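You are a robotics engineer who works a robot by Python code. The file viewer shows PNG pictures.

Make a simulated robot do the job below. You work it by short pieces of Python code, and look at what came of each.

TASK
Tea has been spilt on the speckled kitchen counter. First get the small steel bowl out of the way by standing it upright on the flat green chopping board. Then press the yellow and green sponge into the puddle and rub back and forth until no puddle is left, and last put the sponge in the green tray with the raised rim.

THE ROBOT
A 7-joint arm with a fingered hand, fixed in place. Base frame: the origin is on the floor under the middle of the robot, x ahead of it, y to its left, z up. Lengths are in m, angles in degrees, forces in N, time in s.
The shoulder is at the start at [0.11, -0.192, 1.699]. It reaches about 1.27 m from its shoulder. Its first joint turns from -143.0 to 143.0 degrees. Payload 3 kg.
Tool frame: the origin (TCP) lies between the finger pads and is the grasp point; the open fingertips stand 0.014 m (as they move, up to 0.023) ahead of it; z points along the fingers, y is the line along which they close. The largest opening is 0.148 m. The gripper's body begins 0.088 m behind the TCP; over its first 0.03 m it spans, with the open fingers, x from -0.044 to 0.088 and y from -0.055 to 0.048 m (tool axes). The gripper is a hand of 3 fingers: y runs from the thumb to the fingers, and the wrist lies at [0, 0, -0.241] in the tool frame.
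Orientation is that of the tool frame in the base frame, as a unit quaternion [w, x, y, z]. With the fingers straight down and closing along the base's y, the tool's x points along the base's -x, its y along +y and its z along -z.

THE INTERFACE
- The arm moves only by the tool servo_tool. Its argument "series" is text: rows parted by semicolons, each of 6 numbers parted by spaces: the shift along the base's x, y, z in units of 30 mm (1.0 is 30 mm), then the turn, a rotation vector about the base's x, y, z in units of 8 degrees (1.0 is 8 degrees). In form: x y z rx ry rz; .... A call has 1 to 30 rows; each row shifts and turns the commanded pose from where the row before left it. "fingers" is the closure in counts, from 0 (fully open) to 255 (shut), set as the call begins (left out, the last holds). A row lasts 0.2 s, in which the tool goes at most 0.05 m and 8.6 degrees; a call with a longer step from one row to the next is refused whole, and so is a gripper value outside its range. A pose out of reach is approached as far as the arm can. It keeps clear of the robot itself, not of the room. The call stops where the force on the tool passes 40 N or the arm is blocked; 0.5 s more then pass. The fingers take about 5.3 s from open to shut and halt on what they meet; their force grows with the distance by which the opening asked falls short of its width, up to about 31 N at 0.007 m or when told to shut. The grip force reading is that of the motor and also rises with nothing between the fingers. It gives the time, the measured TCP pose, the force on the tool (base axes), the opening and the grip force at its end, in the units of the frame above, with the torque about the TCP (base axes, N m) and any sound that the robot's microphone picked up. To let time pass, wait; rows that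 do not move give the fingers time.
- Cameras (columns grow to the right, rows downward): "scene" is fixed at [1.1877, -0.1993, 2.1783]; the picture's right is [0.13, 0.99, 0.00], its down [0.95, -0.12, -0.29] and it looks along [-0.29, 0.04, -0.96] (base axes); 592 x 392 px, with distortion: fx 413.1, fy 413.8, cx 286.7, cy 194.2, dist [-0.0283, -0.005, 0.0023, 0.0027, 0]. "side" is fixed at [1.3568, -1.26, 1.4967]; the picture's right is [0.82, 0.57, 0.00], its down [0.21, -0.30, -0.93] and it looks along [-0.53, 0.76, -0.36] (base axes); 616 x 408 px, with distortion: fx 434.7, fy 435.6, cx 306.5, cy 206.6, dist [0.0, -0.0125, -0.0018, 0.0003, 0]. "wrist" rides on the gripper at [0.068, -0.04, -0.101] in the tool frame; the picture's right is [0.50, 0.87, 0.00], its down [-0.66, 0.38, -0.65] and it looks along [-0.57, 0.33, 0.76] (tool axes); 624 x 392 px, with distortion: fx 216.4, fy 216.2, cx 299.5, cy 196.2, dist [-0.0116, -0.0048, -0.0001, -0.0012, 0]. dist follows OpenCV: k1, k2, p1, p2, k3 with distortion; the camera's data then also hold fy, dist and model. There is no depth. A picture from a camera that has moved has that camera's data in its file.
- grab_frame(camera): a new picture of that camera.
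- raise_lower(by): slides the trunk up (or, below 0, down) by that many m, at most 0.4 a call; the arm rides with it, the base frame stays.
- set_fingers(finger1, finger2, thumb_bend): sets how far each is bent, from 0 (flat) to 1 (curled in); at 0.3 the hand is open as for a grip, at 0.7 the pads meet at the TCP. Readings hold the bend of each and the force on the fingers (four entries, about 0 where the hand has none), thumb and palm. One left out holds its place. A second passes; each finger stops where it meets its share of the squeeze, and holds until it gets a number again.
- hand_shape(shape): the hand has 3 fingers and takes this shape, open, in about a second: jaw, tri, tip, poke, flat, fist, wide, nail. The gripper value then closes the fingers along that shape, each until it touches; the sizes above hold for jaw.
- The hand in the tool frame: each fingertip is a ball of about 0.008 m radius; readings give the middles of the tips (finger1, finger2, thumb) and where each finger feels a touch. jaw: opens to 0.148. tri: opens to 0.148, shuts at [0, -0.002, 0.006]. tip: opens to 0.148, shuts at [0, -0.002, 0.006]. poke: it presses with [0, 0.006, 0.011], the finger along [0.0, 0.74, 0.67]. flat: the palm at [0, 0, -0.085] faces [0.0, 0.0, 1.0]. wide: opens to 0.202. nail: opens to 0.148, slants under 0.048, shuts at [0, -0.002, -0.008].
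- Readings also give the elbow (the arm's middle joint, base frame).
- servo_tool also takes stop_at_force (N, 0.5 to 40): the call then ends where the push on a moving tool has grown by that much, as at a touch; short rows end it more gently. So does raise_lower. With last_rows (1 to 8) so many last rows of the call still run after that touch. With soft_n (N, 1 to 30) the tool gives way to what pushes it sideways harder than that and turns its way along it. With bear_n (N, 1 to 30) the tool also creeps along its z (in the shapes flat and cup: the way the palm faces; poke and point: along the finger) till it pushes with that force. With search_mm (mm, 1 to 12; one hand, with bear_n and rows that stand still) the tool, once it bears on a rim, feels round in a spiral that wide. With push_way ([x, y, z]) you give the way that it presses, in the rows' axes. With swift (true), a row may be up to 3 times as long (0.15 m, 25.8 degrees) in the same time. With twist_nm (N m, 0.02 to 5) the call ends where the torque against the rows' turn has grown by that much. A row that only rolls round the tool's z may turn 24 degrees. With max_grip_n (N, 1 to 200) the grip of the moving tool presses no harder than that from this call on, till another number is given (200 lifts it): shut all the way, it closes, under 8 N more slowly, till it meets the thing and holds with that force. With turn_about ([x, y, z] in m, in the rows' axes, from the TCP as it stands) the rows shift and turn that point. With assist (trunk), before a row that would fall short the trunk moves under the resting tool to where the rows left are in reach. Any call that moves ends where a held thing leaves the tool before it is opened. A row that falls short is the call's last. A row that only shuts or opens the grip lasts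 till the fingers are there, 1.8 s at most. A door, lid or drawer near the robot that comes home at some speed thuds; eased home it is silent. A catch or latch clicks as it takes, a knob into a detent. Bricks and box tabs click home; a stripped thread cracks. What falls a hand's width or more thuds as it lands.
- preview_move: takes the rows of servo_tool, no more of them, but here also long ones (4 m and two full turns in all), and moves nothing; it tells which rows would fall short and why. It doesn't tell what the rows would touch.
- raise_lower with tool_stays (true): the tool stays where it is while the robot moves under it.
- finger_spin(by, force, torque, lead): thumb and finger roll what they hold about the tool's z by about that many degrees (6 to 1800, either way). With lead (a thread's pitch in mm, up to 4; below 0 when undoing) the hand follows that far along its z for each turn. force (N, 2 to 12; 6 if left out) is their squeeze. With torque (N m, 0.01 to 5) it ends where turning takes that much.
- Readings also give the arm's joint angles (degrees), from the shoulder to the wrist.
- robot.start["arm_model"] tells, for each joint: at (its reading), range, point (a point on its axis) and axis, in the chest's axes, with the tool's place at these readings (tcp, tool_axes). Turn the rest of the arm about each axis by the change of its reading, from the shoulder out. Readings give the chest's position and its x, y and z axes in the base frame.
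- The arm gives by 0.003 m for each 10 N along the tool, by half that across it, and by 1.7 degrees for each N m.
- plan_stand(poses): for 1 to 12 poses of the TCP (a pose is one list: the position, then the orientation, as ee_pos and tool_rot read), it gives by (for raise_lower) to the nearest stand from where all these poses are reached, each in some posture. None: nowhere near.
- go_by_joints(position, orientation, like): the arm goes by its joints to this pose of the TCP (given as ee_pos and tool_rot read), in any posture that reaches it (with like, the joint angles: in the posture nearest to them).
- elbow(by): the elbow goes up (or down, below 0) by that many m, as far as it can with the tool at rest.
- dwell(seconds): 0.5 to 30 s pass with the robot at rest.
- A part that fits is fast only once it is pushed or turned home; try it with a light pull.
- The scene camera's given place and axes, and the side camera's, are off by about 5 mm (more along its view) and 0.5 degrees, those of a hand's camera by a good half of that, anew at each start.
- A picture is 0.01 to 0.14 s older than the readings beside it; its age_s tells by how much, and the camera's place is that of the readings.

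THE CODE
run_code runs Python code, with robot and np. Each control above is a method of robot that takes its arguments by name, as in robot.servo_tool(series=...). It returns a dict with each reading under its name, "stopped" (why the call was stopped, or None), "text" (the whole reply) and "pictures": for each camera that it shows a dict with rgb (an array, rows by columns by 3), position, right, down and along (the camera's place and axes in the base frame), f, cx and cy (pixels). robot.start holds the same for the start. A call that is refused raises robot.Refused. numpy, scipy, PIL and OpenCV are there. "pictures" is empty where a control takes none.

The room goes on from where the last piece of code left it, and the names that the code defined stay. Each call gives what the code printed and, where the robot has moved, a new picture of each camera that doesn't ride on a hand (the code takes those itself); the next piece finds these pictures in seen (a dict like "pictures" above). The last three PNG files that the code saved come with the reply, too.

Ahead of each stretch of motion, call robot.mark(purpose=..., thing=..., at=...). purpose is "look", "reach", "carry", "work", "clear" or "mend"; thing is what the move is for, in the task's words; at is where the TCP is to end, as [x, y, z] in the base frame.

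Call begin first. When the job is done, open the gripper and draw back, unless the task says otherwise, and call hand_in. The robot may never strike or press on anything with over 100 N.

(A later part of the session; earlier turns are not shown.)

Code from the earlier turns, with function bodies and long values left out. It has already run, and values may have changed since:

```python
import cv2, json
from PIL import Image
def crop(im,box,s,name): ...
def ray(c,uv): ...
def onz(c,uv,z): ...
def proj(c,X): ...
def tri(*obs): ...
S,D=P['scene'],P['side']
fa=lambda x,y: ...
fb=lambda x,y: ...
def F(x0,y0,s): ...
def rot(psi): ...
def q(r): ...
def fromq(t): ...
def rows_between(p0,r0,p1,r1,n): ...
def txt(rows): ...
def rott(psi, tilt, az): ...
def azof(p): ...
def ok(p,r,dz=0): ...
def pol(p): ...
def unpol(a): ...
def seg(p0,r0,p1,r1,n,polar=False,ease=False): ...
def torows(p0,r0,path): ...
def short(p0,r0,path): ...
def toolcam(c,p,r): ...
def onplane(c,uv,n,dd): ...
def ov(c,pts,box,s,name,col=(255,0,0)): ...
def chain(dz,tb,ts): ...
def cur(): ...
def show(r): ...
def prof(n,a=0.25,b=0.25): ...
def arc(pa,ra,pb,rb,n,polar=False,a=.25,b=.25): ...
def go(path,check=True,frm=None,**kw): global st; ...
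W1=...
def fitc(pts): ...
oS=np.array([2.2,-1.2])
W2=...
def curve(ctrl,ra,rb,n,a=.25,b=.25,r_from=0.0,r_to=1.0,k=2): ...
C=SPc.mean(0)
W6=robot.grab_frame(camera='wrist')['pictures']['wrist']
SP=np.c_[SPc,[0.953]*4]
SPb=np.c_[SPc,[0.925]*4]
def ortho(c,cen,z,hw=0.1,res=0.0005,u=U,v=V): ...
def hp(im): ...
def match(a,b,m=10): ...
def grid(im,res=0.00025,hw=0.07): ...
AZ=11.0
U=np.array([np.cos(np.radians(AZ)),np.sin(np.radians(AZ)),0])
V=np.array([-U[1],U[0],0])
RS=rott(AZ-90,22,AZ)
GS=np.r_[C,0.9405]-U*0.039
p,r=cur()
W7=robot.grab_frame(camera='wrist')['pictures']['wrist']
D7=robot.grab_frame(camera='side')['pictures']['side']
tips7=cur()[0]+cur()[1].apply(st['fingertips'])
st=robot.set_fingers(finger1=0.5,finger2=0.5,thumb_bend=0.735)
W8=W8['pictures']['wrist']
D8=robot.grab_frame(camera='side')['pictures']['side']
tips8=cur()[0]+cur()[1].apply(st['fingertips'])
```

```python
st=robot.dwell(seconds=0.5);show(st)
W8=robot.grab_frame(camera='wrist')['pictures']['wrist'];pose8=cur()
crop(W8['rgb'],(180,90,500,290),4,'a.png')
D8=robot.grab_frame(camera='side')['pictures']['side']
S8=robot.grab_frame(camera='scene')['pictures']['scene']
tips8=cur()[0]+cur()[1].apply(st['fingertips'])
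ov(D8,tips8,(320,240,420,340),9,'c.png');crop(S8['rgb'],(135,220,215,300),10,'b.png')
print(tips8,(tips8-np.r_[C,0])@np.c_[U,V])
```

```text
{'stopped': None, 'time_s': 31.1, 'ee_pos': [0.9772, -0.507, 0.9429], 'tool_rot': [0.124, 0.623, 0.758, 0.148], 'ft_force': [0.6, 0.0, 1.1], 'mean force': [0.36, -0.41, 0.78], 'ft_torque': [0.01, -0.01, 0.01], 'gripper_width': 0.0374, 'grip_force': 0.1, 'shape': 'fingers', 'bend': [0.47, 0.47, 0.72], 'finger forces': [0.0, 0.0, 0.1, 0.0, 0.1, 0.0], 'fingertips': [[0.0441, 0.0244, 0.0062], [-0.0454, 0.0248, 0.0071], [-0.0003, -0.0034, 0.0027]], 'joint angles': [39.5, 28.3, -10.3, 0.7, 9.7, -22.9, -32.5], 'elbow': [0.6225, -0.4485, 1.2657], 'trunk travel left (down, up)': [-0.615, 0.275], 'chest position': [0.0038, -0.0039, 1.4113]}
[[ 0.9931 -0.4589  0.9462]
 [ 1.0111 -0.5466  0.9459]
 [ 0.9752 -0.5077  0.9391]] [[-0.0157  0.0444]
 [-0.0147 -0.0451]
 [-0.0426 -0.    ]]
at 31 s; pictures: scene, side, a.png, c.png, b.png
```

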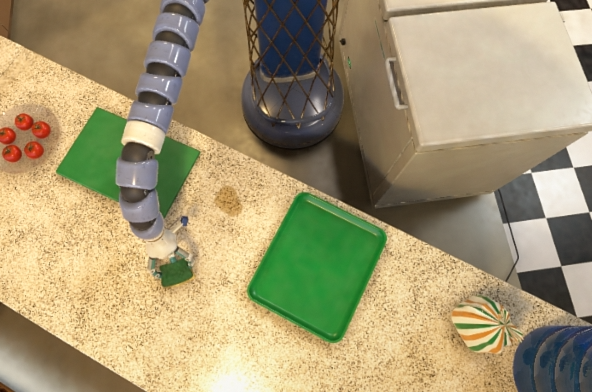

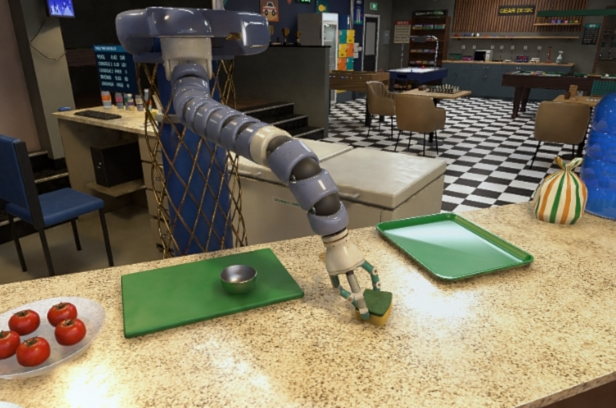

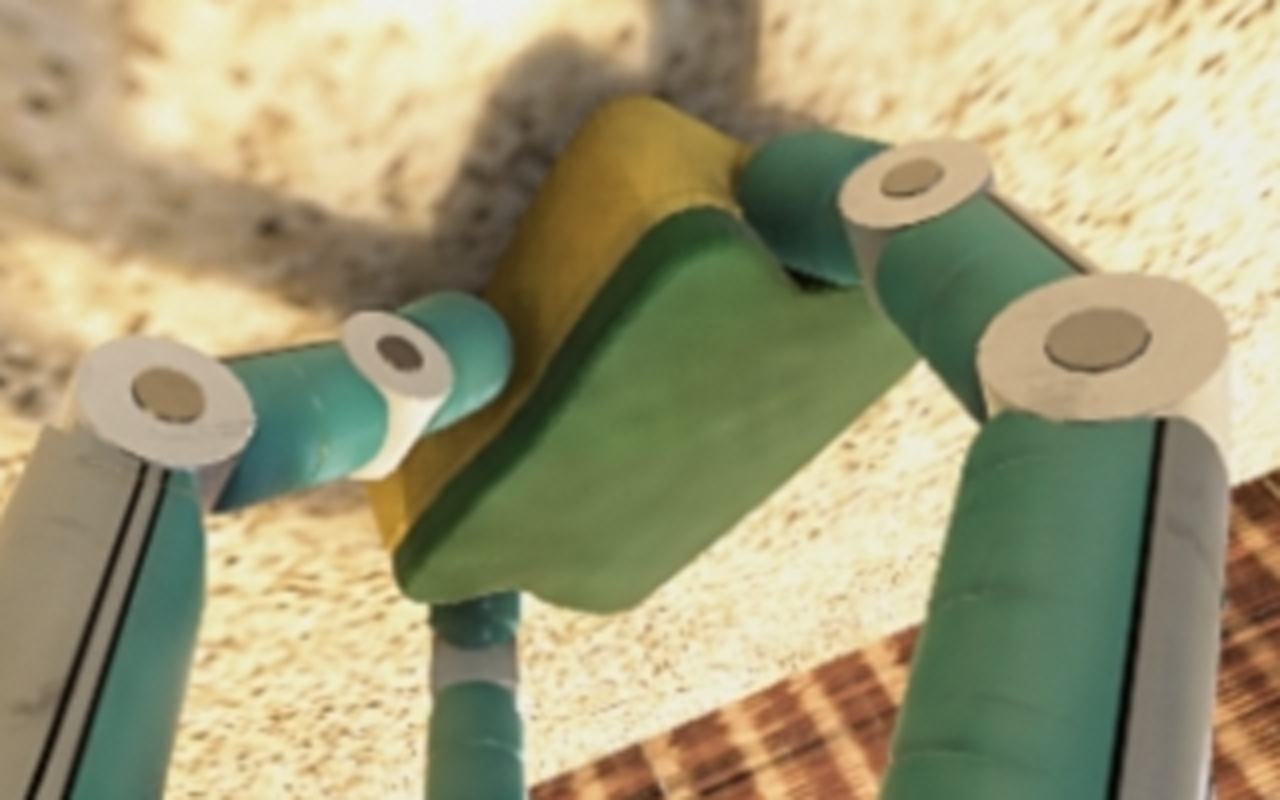

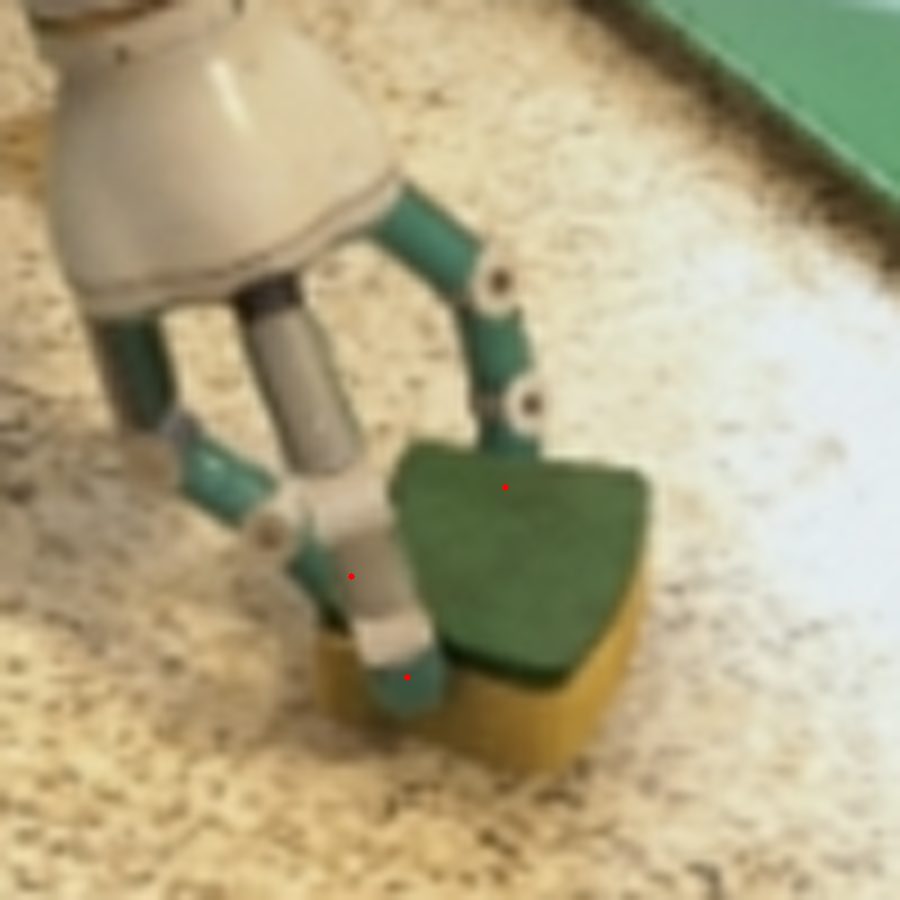

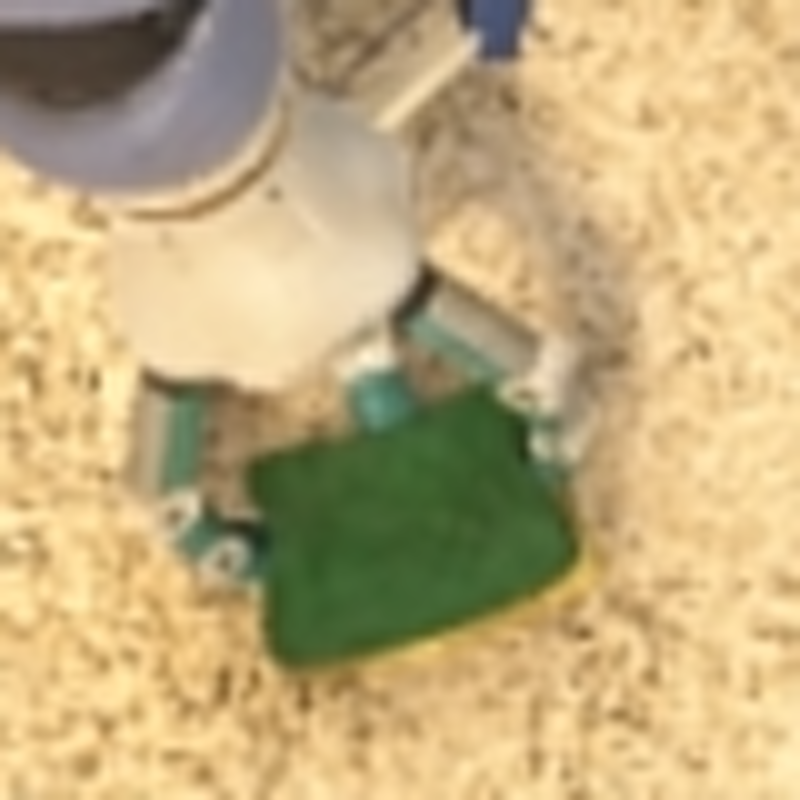

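```python
pudc=np.array([onz(S,fa(*p)+oS,0.9255) for p in [(690,122),(750,140),(785,215),(818,290),(805,345),(750,372),(700,355),(640,310),(597,255),(610,195),(645,150)]])
PC=np.array([0.8055,-0.3295,0.9255])
print((pudc-PC)@np.c_[U,V])
p,r=cur()
RW=rott(AZ-90,20,AZ)
WP=PC-U*0.029;WP[2]=0.957
robot.mark(purpose='carry',thing='yellow and green sponge',at=[WP[0],WP[1],0.942])
path=curve([p,p+[-0.005,0,0.045],WP+[0.01,-0.01,0.04],WP],r,RW,14,a=.35,b=.35,r_from=.15,r_to=.9)
test=path[1::2]+[(np.r_[(WP+U*a+V*b)[:2],0.94],RW) for a,b in [(0,0),(0,.05),(-.02,0),(-.04,-.05),(-.04,0),(-.04,.05),(0,0),(.04,-.05),(.04,.05)]]
print(short(p,r,test))
if go(path):
    W9=robot.grab_frame(camera='wrist')['pictures']['wrist'];pose9=cur()
    ov(W9,pudc,(0,0,624,392),2,'a.png')
    D9=robot.grab_frame(camera='side')['pictures']['side']
    crop(D9['rgb'],(285,190,385,290),9,'c.png')
```

```text
[[-0.0531  0.0084]
 [-0.0382  0.0291]
 [-0.0039  0.0334]
 [ 0.0298  0.037 ]
 [ 0.0495  0.0257]
 [ 0.0531  0.0022]
 [ 0.0403 -0.0145]
 [ 0.0153 -0.0318]
 [-0.0117 -0.0419]
 [-0.034  -0.0303]
 [-0.0476 -0.0119]]
([], 'every row is in reach\nfingertips at the last pose, as now bent (base frame): [[0.826, -0.228, 0.941], [0.843, -0.316, 0.94], [0.807, -0.277, 0.934]]')
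{'stopped': None, 'time_s': 37.5, 'ee_pos': [0.7785, -0.334, 0.9547], 'tool_rot': [0.109, 0.628, 0.758, 0.135], 'ft_force': [0.4, -1.4, -0.2], 'ft_torque': [-0.04, -0.01, 0.0], 'gripper_width': 0.0377, 'grip_force': 0.0, 'shape': 'fingers', 'bend': [0.47, 0.47, 0.72], 'finger forces': [0.0, 0.1, 0.0, 0.0, 0.0, 0.0], 'fingertips': [[0.0444, 0.024, 0.0061], [-0.0439, 0.0252, 0.0056], [-0.0003, -0.0041, 0.0029]], 'joint angles': [-3.2, 10.8, 32.4, 25.3, 70.2, -35.6, 4.4], 'elbow': [0.4429, -0.4157, 1.14], "joints allow a turn about the tool's z of": [170.0, -170.0], 'trunk travel left (down, up)': [-0.615, 0.275], 'chest position': [0.0015, -0.0029, 1.4015]}
at 37 s; pictures: scene, side, a.png, c.png
```

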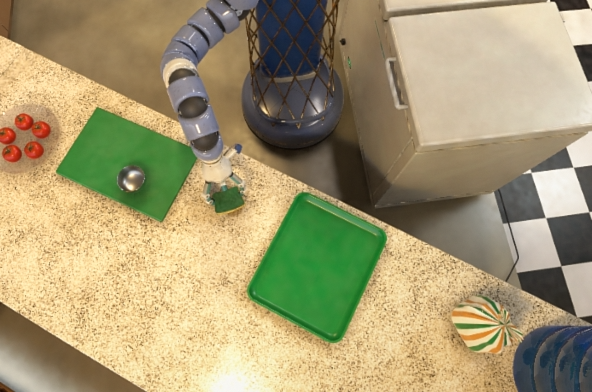

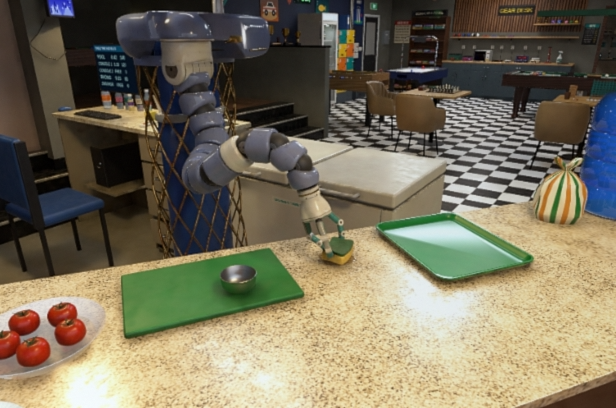

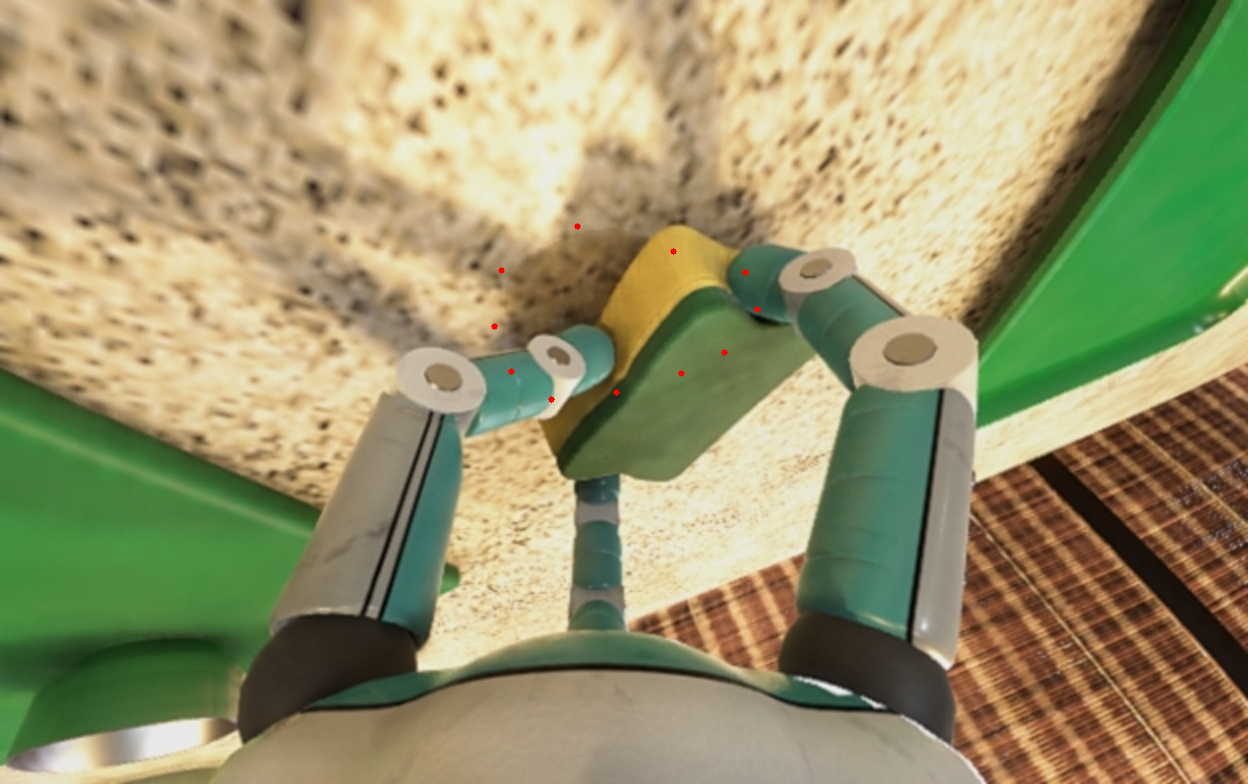

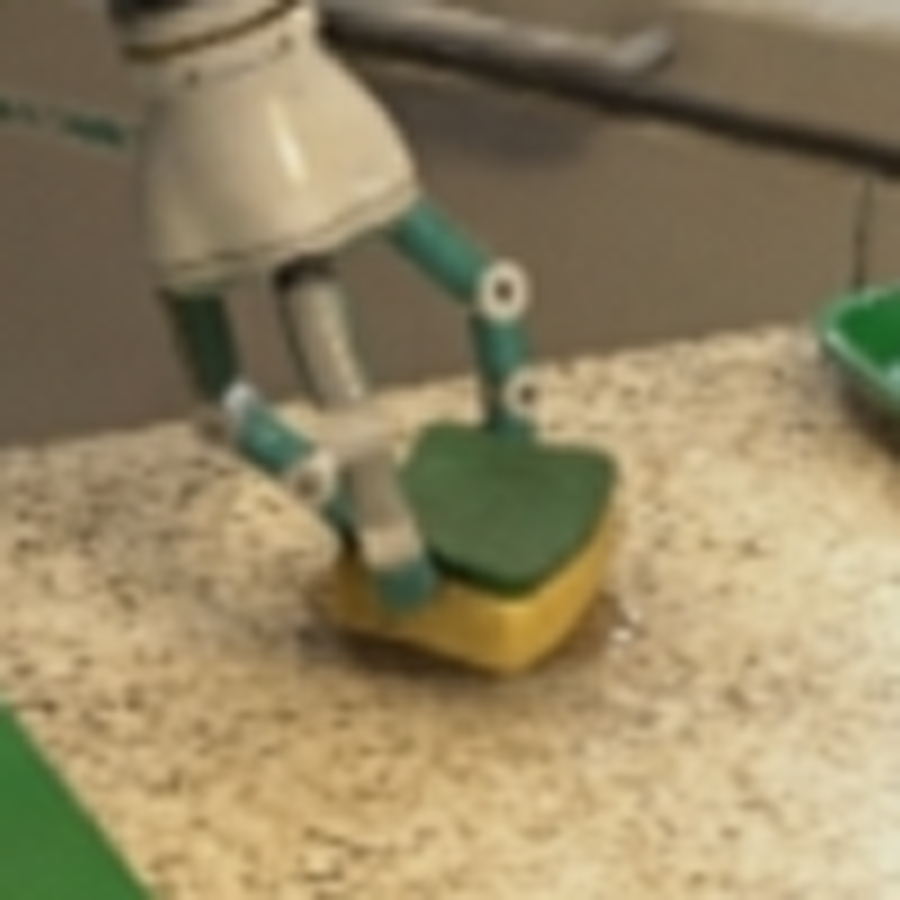

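```python
p,r=cur()
robot.mark(purpose='work',thing='puddle',at=[float(p[0]),float(p[1]),0.94])
go(seg(p,r,np.r_[p[:2],0.940],RW,5),stop_at_force=7)
W10=robot.grab_frame(camera='wrist')['pictures']['wrist'];pose10=cur()
ov(W10,pudc,(0,0,624,392),2,'a.png')
D10=robot.grab_frame(camera='side')['pictures']['side']
crop(D10['rgb'],(285,190,385,290),9,'c.png');
print(cur()[0]+cur()[1].apply(st['fingertips']))
```

```text
{'stopped': None, 'time_s': 39.1, 'ee_pos': [0.7793, -0.3334, 0.9416], 'tool_rot': [0.111, 0.627, 0.76, 0.132], 'ft_force': [0.2, -0.4, 3.4], 'ft_torque': [0.02, -0.08, -0.02], 'gripper_width': 0.0376, 'grip_force': 0.0, 'shape': 'fingers', 'bend': [0.47, 0.47, 0.72], 'finger forces': [0.0, 0.0, 0.0, 0.0, 0.0, 0.0], 'fingertips': [[0.0449, 0.0248, 0.006], [-0.0446, 0.0259, 0.0058], [0.0007, -0.0028, 0.0034]], 'joint angles': [-1.4, 10.7, 29.8, 25.8, 65.7, -36.0, 3.7], 'elbow': [0.4445, -0.412, 1.1235], "joints allow a turn about the tool's z of": [170.0, -170.0], 'trunk travel left (down, up)': [-0.604, 0.286], 'chest position': [0.0012, -0.0028, 1.4015]}
[[ 0.7957 -0.2845  0.9442]
 [ 0.8136 -0.3722  0.9451]
 [ 0.7777 -0.333   0.9374]]
at 39 s; pictures: scene, side, a.png, c.png
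```

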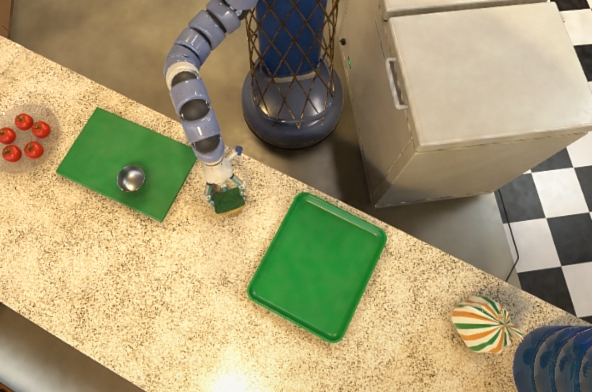

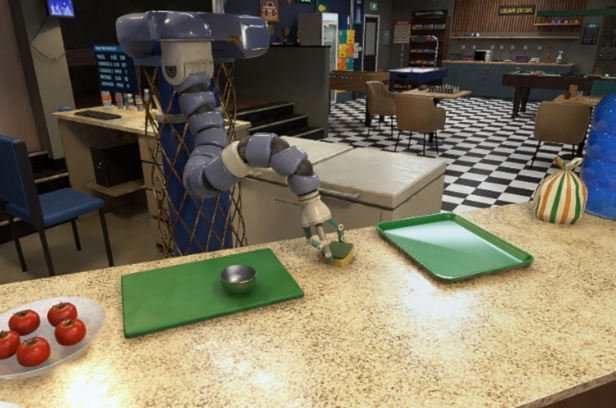

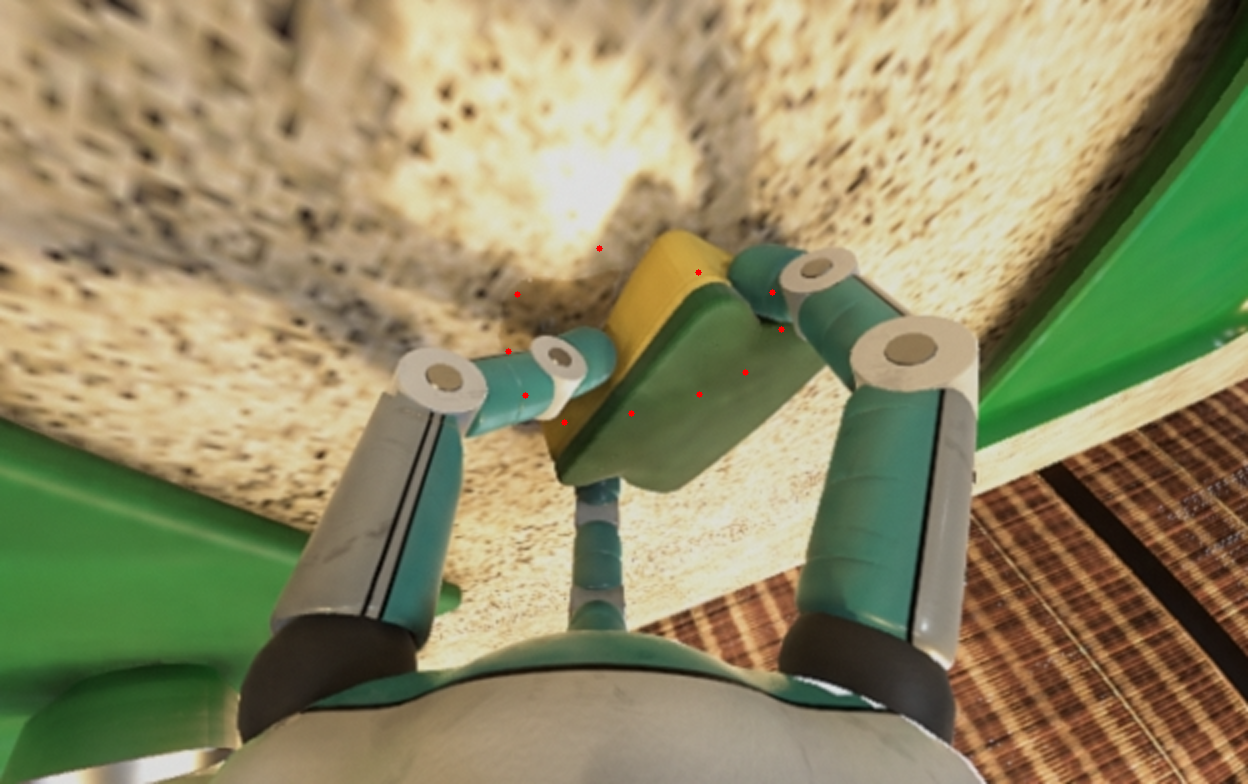

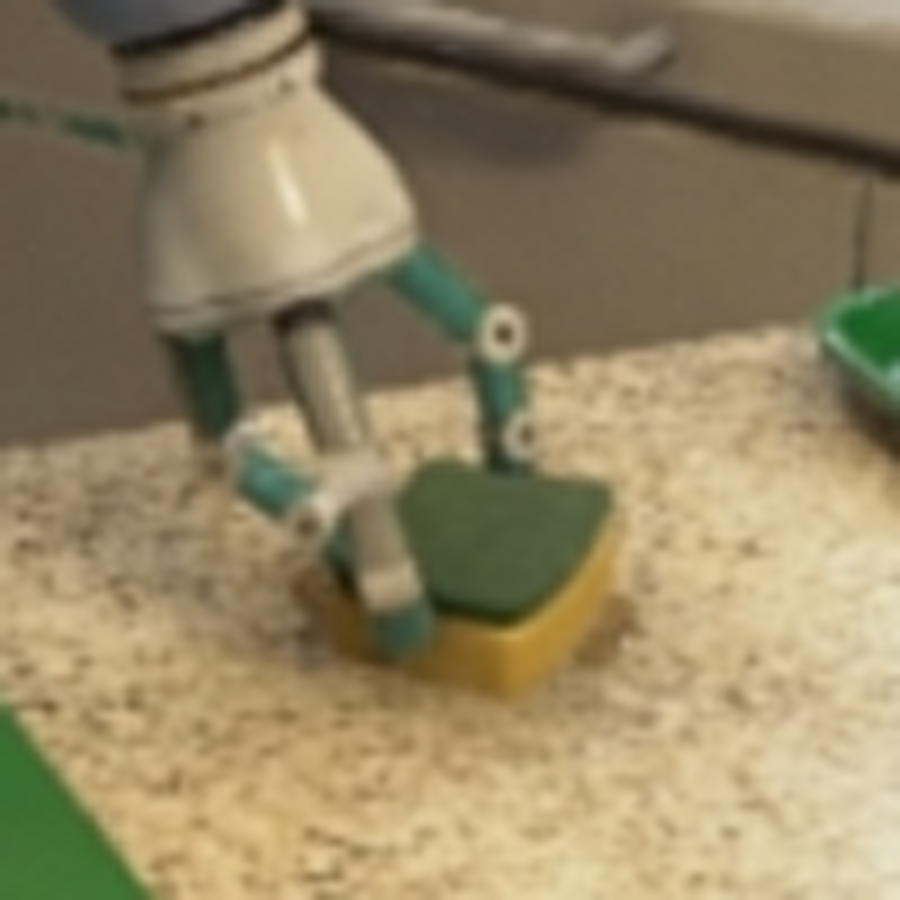

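```python
p,r=cur();W0=p.copy()
def rub(us,vs,bear=4.5):
    p,r=cur()
    path=[(np.r_[(W0+U*a+V*b)[:2],p[2]],r) for a,b in zip(us,vs)]
    robot.mark(purpose='work',thing='puddle',at=path[-1][0].tolist())
    return go(path,bear_n=bear,push_way=[0,0,-1])
def look():
    global Wn,Dn,Sn
    Wn=robot.grab_frame(camera='wrist')['pictures']['wrist']
    Dn=robot.grab_frame(camera='side')['pictures']['side']
    Sn=robot.grab_frame(camera='scene')['pictures']['scene']
    ov(Wn,pudc,(0,0,624,392),2,'a.png');crop(Dn['rgb'],(275,200,405,300),8,'c.png');crop(Sn['rgb'],(175,150,285,255),9,'b.png')
    print(cur()[0]+cur()[1].apply(st['fingertips']),(cur()[0]-W0)@np.c_[U,V])
k=np.arange(1,29)
rub(np.interp(k,[0,7,13,28],[0,-0.036,-0.036,0.02]),0.042*np.sin(2*np.pi*np.interp(k,[0,3,28],[0,0.25,2.75])))
look()
```

```text
{'stopped': None, 'time_s': 45.3, 'ee_pos': [0.8077, -0.3693, 0.9379], 'tool_rot': [0.108, 0.626, 0.761, 0.133], 'ft_force': [-2.3, 1.3, 3.6], 'ft_torque': [0.03, -0.04, 0.04], 'gripper_width': 0.0377, 'grip_force': 0.0, 'shape': 'fingers', 'bend': [0.47, 0.47, 0.72], 'finger forces': [0.0, 0.1, 0.0, 0.1, 0.4, 0.0], 'fingertips': [[0.0449, 0.0248, 0.006], [-0.0439, 0.0252, 0.0065], [-0.0004, -0.0015, 0.0027]], 'touch': [None, None, [-0.0013, -0.0026, 0.0124]], 'joint angles': [-1.3, 12.1, 27.2, 23.4, 58.8, -36.2, -5.3], 'elbow': [0.4645, -0.4121, 1.1188], "joints allow a turn about the tool's z of": [180.0, -160.0], 'trunk travel left (down, up)': [-0.604, 0.286], 'chest position': [0.0011, -0.0026, 1.4015]}
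[[ 0.8239 -0.3204  0.9407]
 [ 0.8416 -0.4074  0.9402]
 [ 0.8073 -0.3698  0.9349]] [ 0.021  -0.0407]
at 45 s; pictures: scene, side, a.png, c.png, b.png
```

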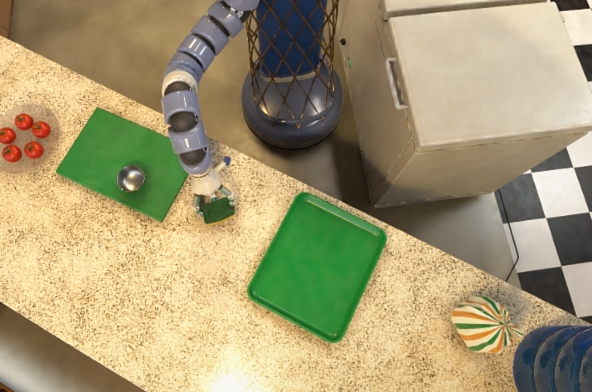

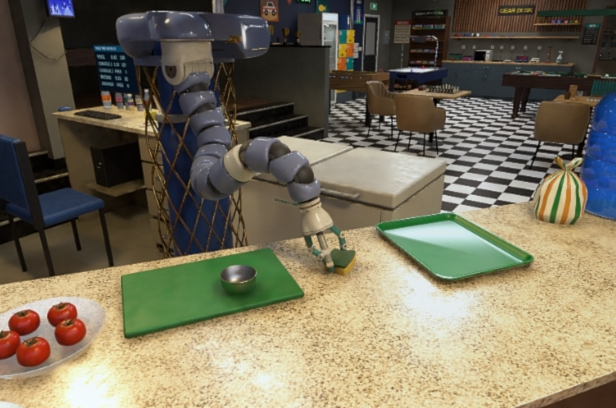

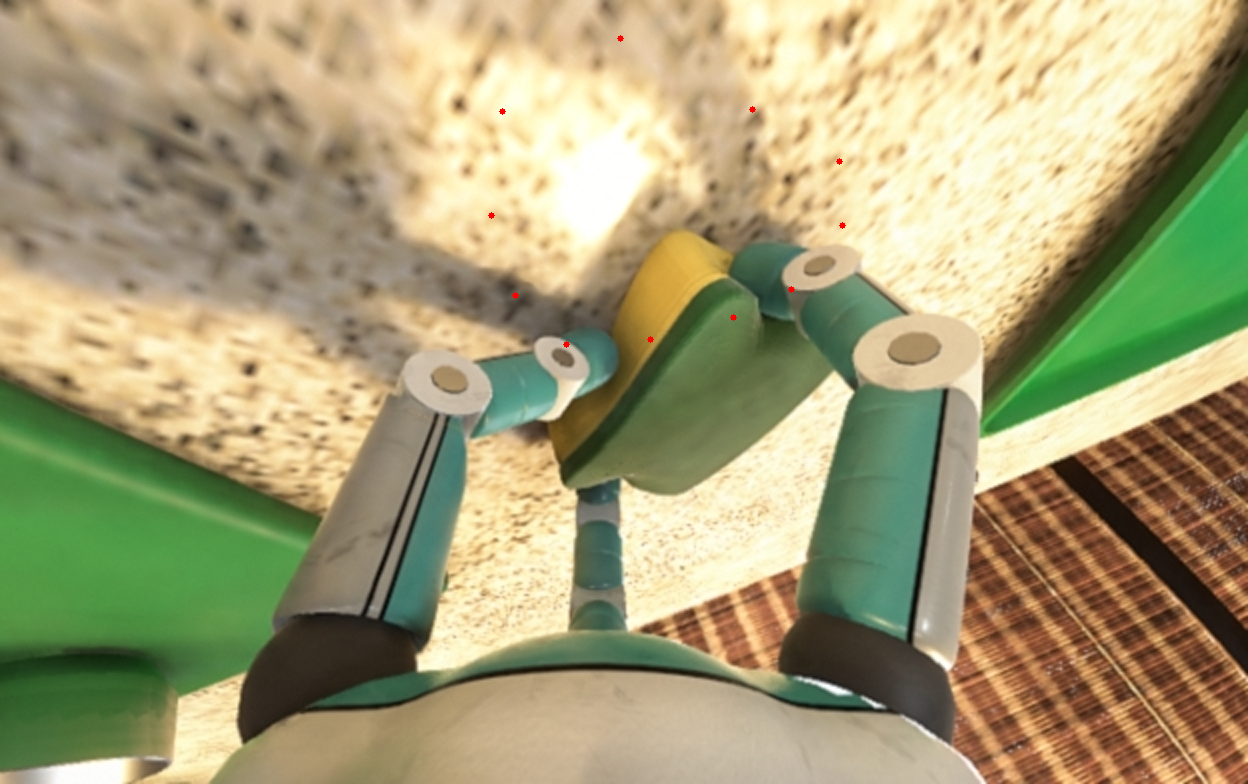

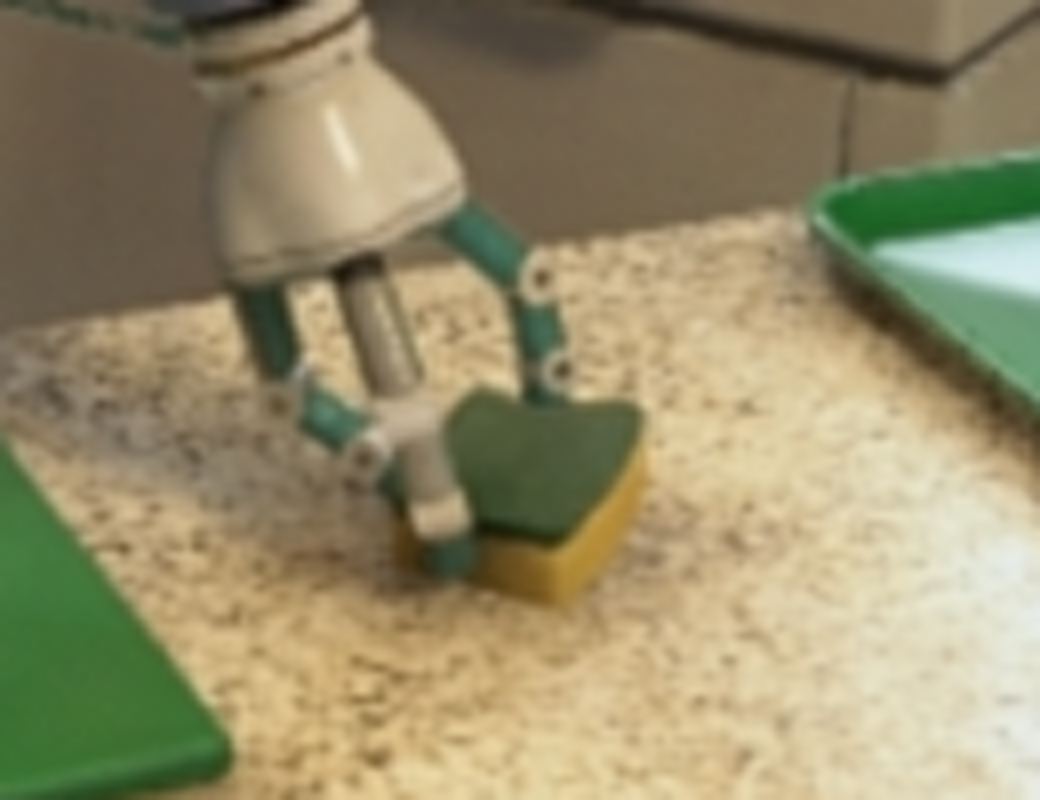

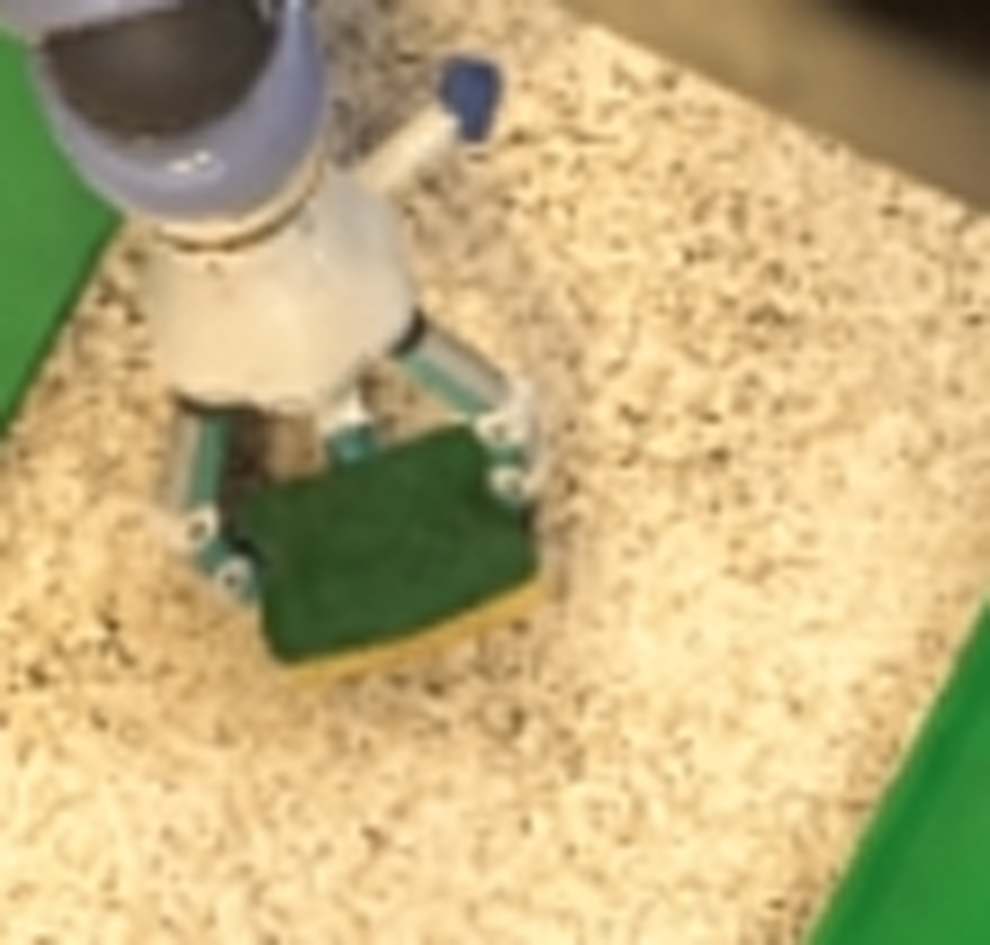

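```python
k=np.arange(1,16)
rub(np.interp(k,[0,4,9,15],[0.021,0.036,0.034,0.02]),-0.041*np.cos(2*np.pi*k/10)+np.interp(k,[0,10,15],[0,0,0.012]),bear=3.7)
look()
```

```text
{'stopped': None, 'time_s': 49.0, 'ee_pos': [0.7885, -0.2813, 0.9381], 'tool_rot': [0.112, 0.627, 0.76, 0.132], 'ft_force': [0.9, -2.9, 3.1], 'ft_torque': [0.01, -0.09, -0.06], 'gripper_width': 0.035, 'grip_force': 0.5, 'shape': 'fingers', 'bend': [0.47, 0.46, 0.7], 'finger forces': [0.0, 0.0, 0.1, 0.0, 0.8, 0.1], 'fingertips': [[0.0443, 0.0251, 0.006], [-0.0456, 0.0249, 0.006], [0.0002, 0.0016, 0.0039]], 'touch': [None, None, [0.0021, 0.0017, 0.0139]], 'joint angles': [-0.9, 10.8, 23.7, 27.2, 55.5, -38.0, 6.8], 'elbow': [0.4661, -0.3706, 1.0944], "joints allow a turn about the tool's z of": [160.0, -180.0], 'trunk travel left (down, up)': [-0.604, 0.286], 'chest position': [0.0012, -0.0029, 1.4015]}
[[ 0.8053 -0.2329  0.9408]
 [ 0.8221 -0.3212  0.9412]
 [ 0.7912 -0.2806  0.935 ]] [0.019  0.0494]
at 49 s; pictures: scene, side, a.png, c.png, b.png
```

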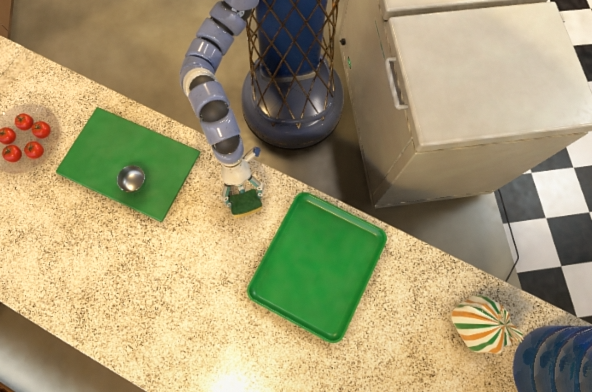

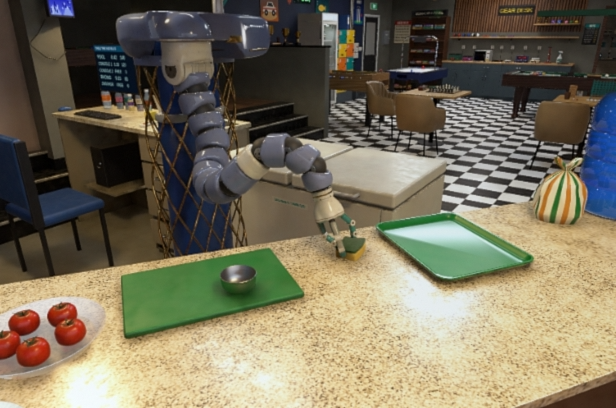

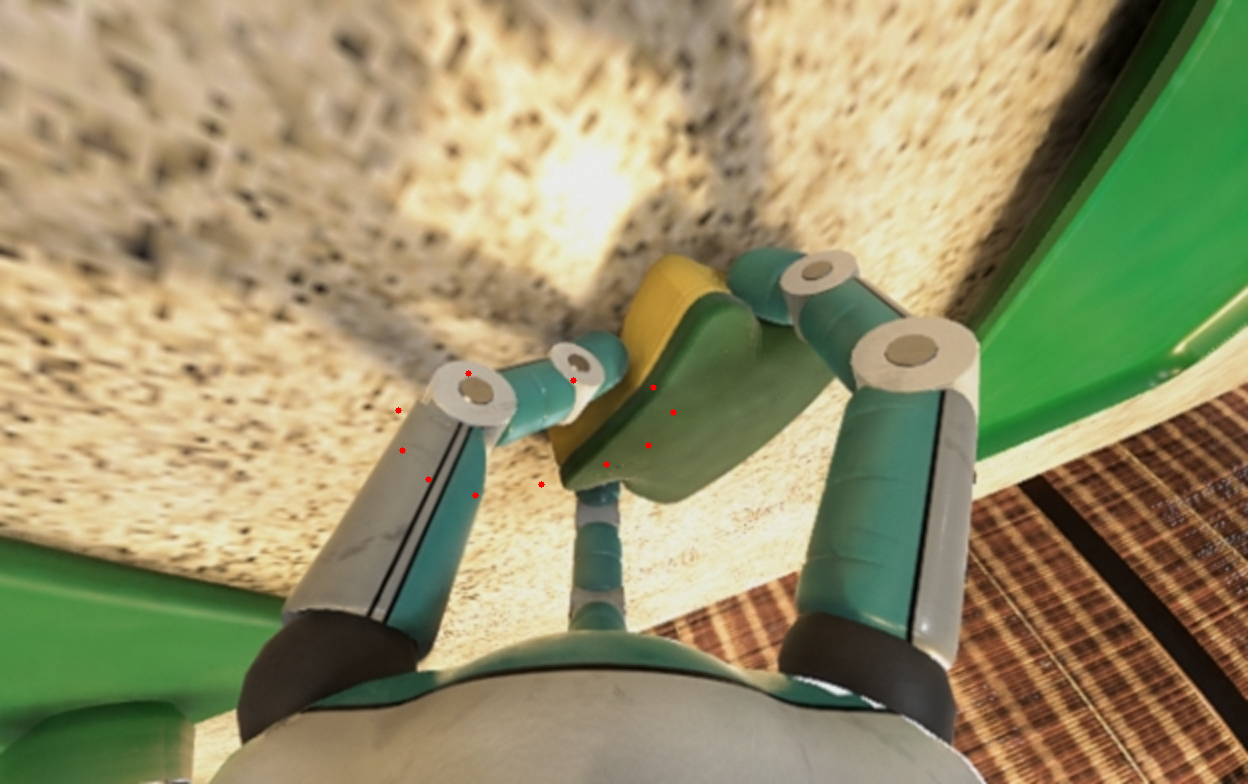

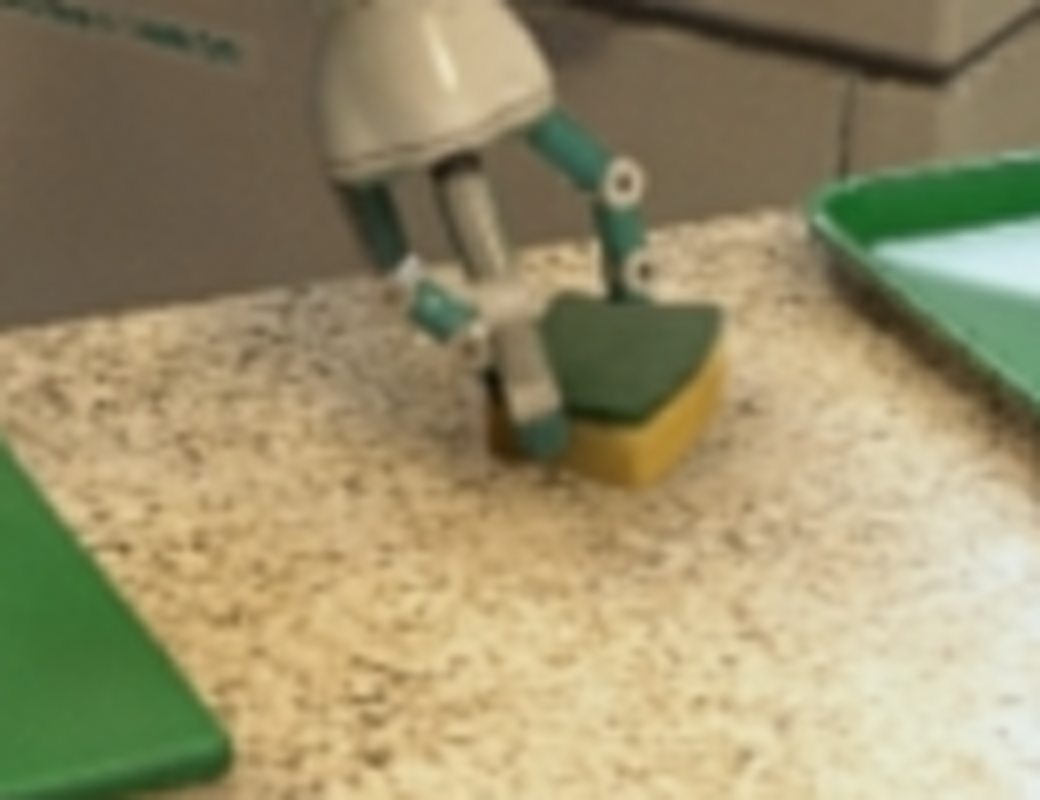

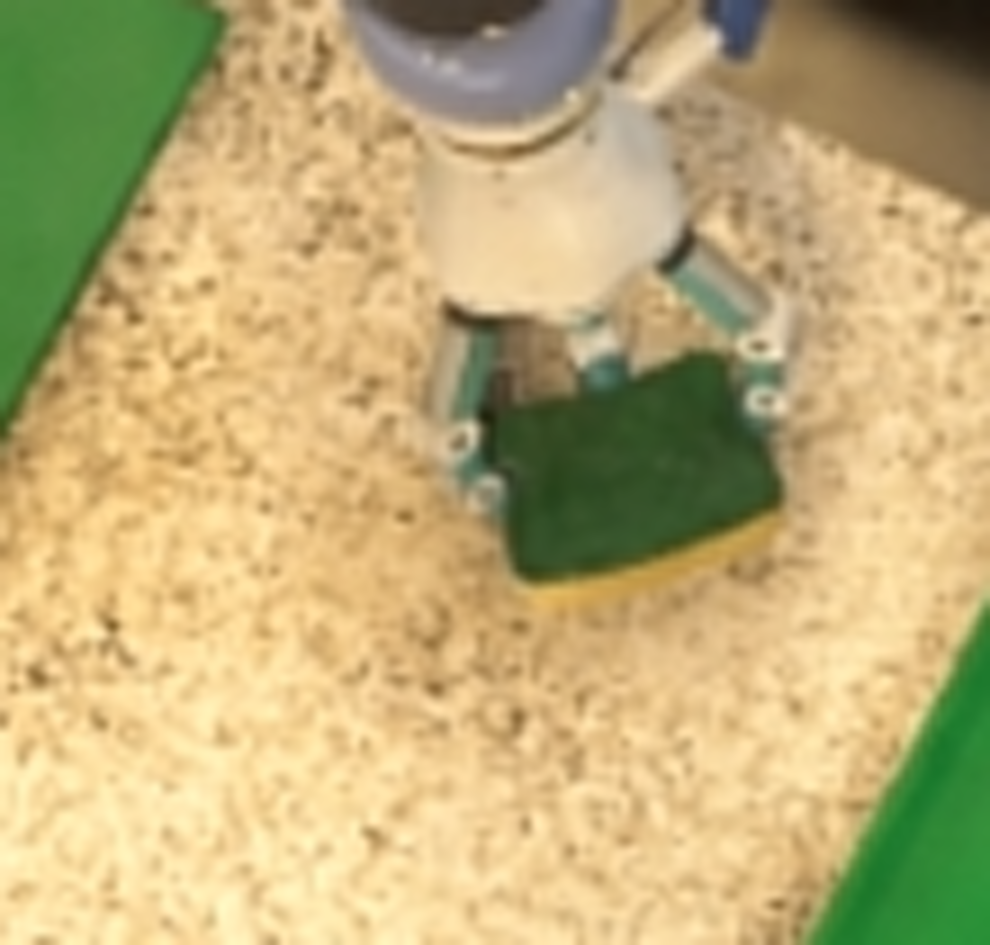

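```python
p,r=cur()
TP=np.array([0.968,-0.08,0.958])
robot.mark(purpose='carry',thing='yellow and green sponge',at=[0.968,-0.08,0.946])
path=curve([p,p+[0.008,0.002,0.055],[0.885,-0.2,1.012],TP+[-0.008,-0.012,0.045],TP],r,RW,15,a=.35,b=.35)
if go(path):
    look()
    Image.fromarray(np.hstack([crop(S['rgb'],(185,160,275,245),7,'b.png'),crop(Sn['rgb'],(185,160,275,245),7,'b.png')])).save('b.png')
    Image.fromarray(np.vstack([crop(D['rgb'],(285,225,495,290),6,'c.png'),crop(Dn['rgb'],(285,190,495,290),6,'c.png')])).save('c.png')
```

```text
{'stopped': None, 'time_s': 52.4, 'ee_pos': [0.9689, -0.0779, 0.9578], 'tool_rot': [0.108, 0.627, 0.76, 0.135], 'ft_force': [0.7, 0.3, -0.4], 'ft_torque': [-0.01, -0.03, 0.02], 'gripper_width': 0.0353, 'grip_force': 0.1, 'shape': 'fingers', 'bend': [0.47, 0.46, 0.7], 'finger forces': [0.0, 0.0, 0.0, 0.1, 0.0, 0.0], 'fingertips': [[0.0443, 0.0251, 0.006], [-0.0456, 0.0249, 0.006], [0.0003, 0.0017, 0.0062]], 'joint angles': [-34.4, 20.7, 21.0, 12.1, 22.5, -31.9, -5.7], 'elbow': [0.6146, -0.1184, 1.1822], "joints allow a turn about the tool's z of": [190.0, -160.0], 'trunk travel left (down, up)': [-0.604, 0.286], 'chest position': [0.0027, -0.0018, 1.4031]}
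[[ 0.9856 -0.0295  0.9609]
 [ 1.0026 -0.1178  0.9604]
 [ 0.9725 -0.0769  0.9526]] [0.2349 0.2146]
at 52 s; pictures: scene, side, a.png, b.png, c.png
```

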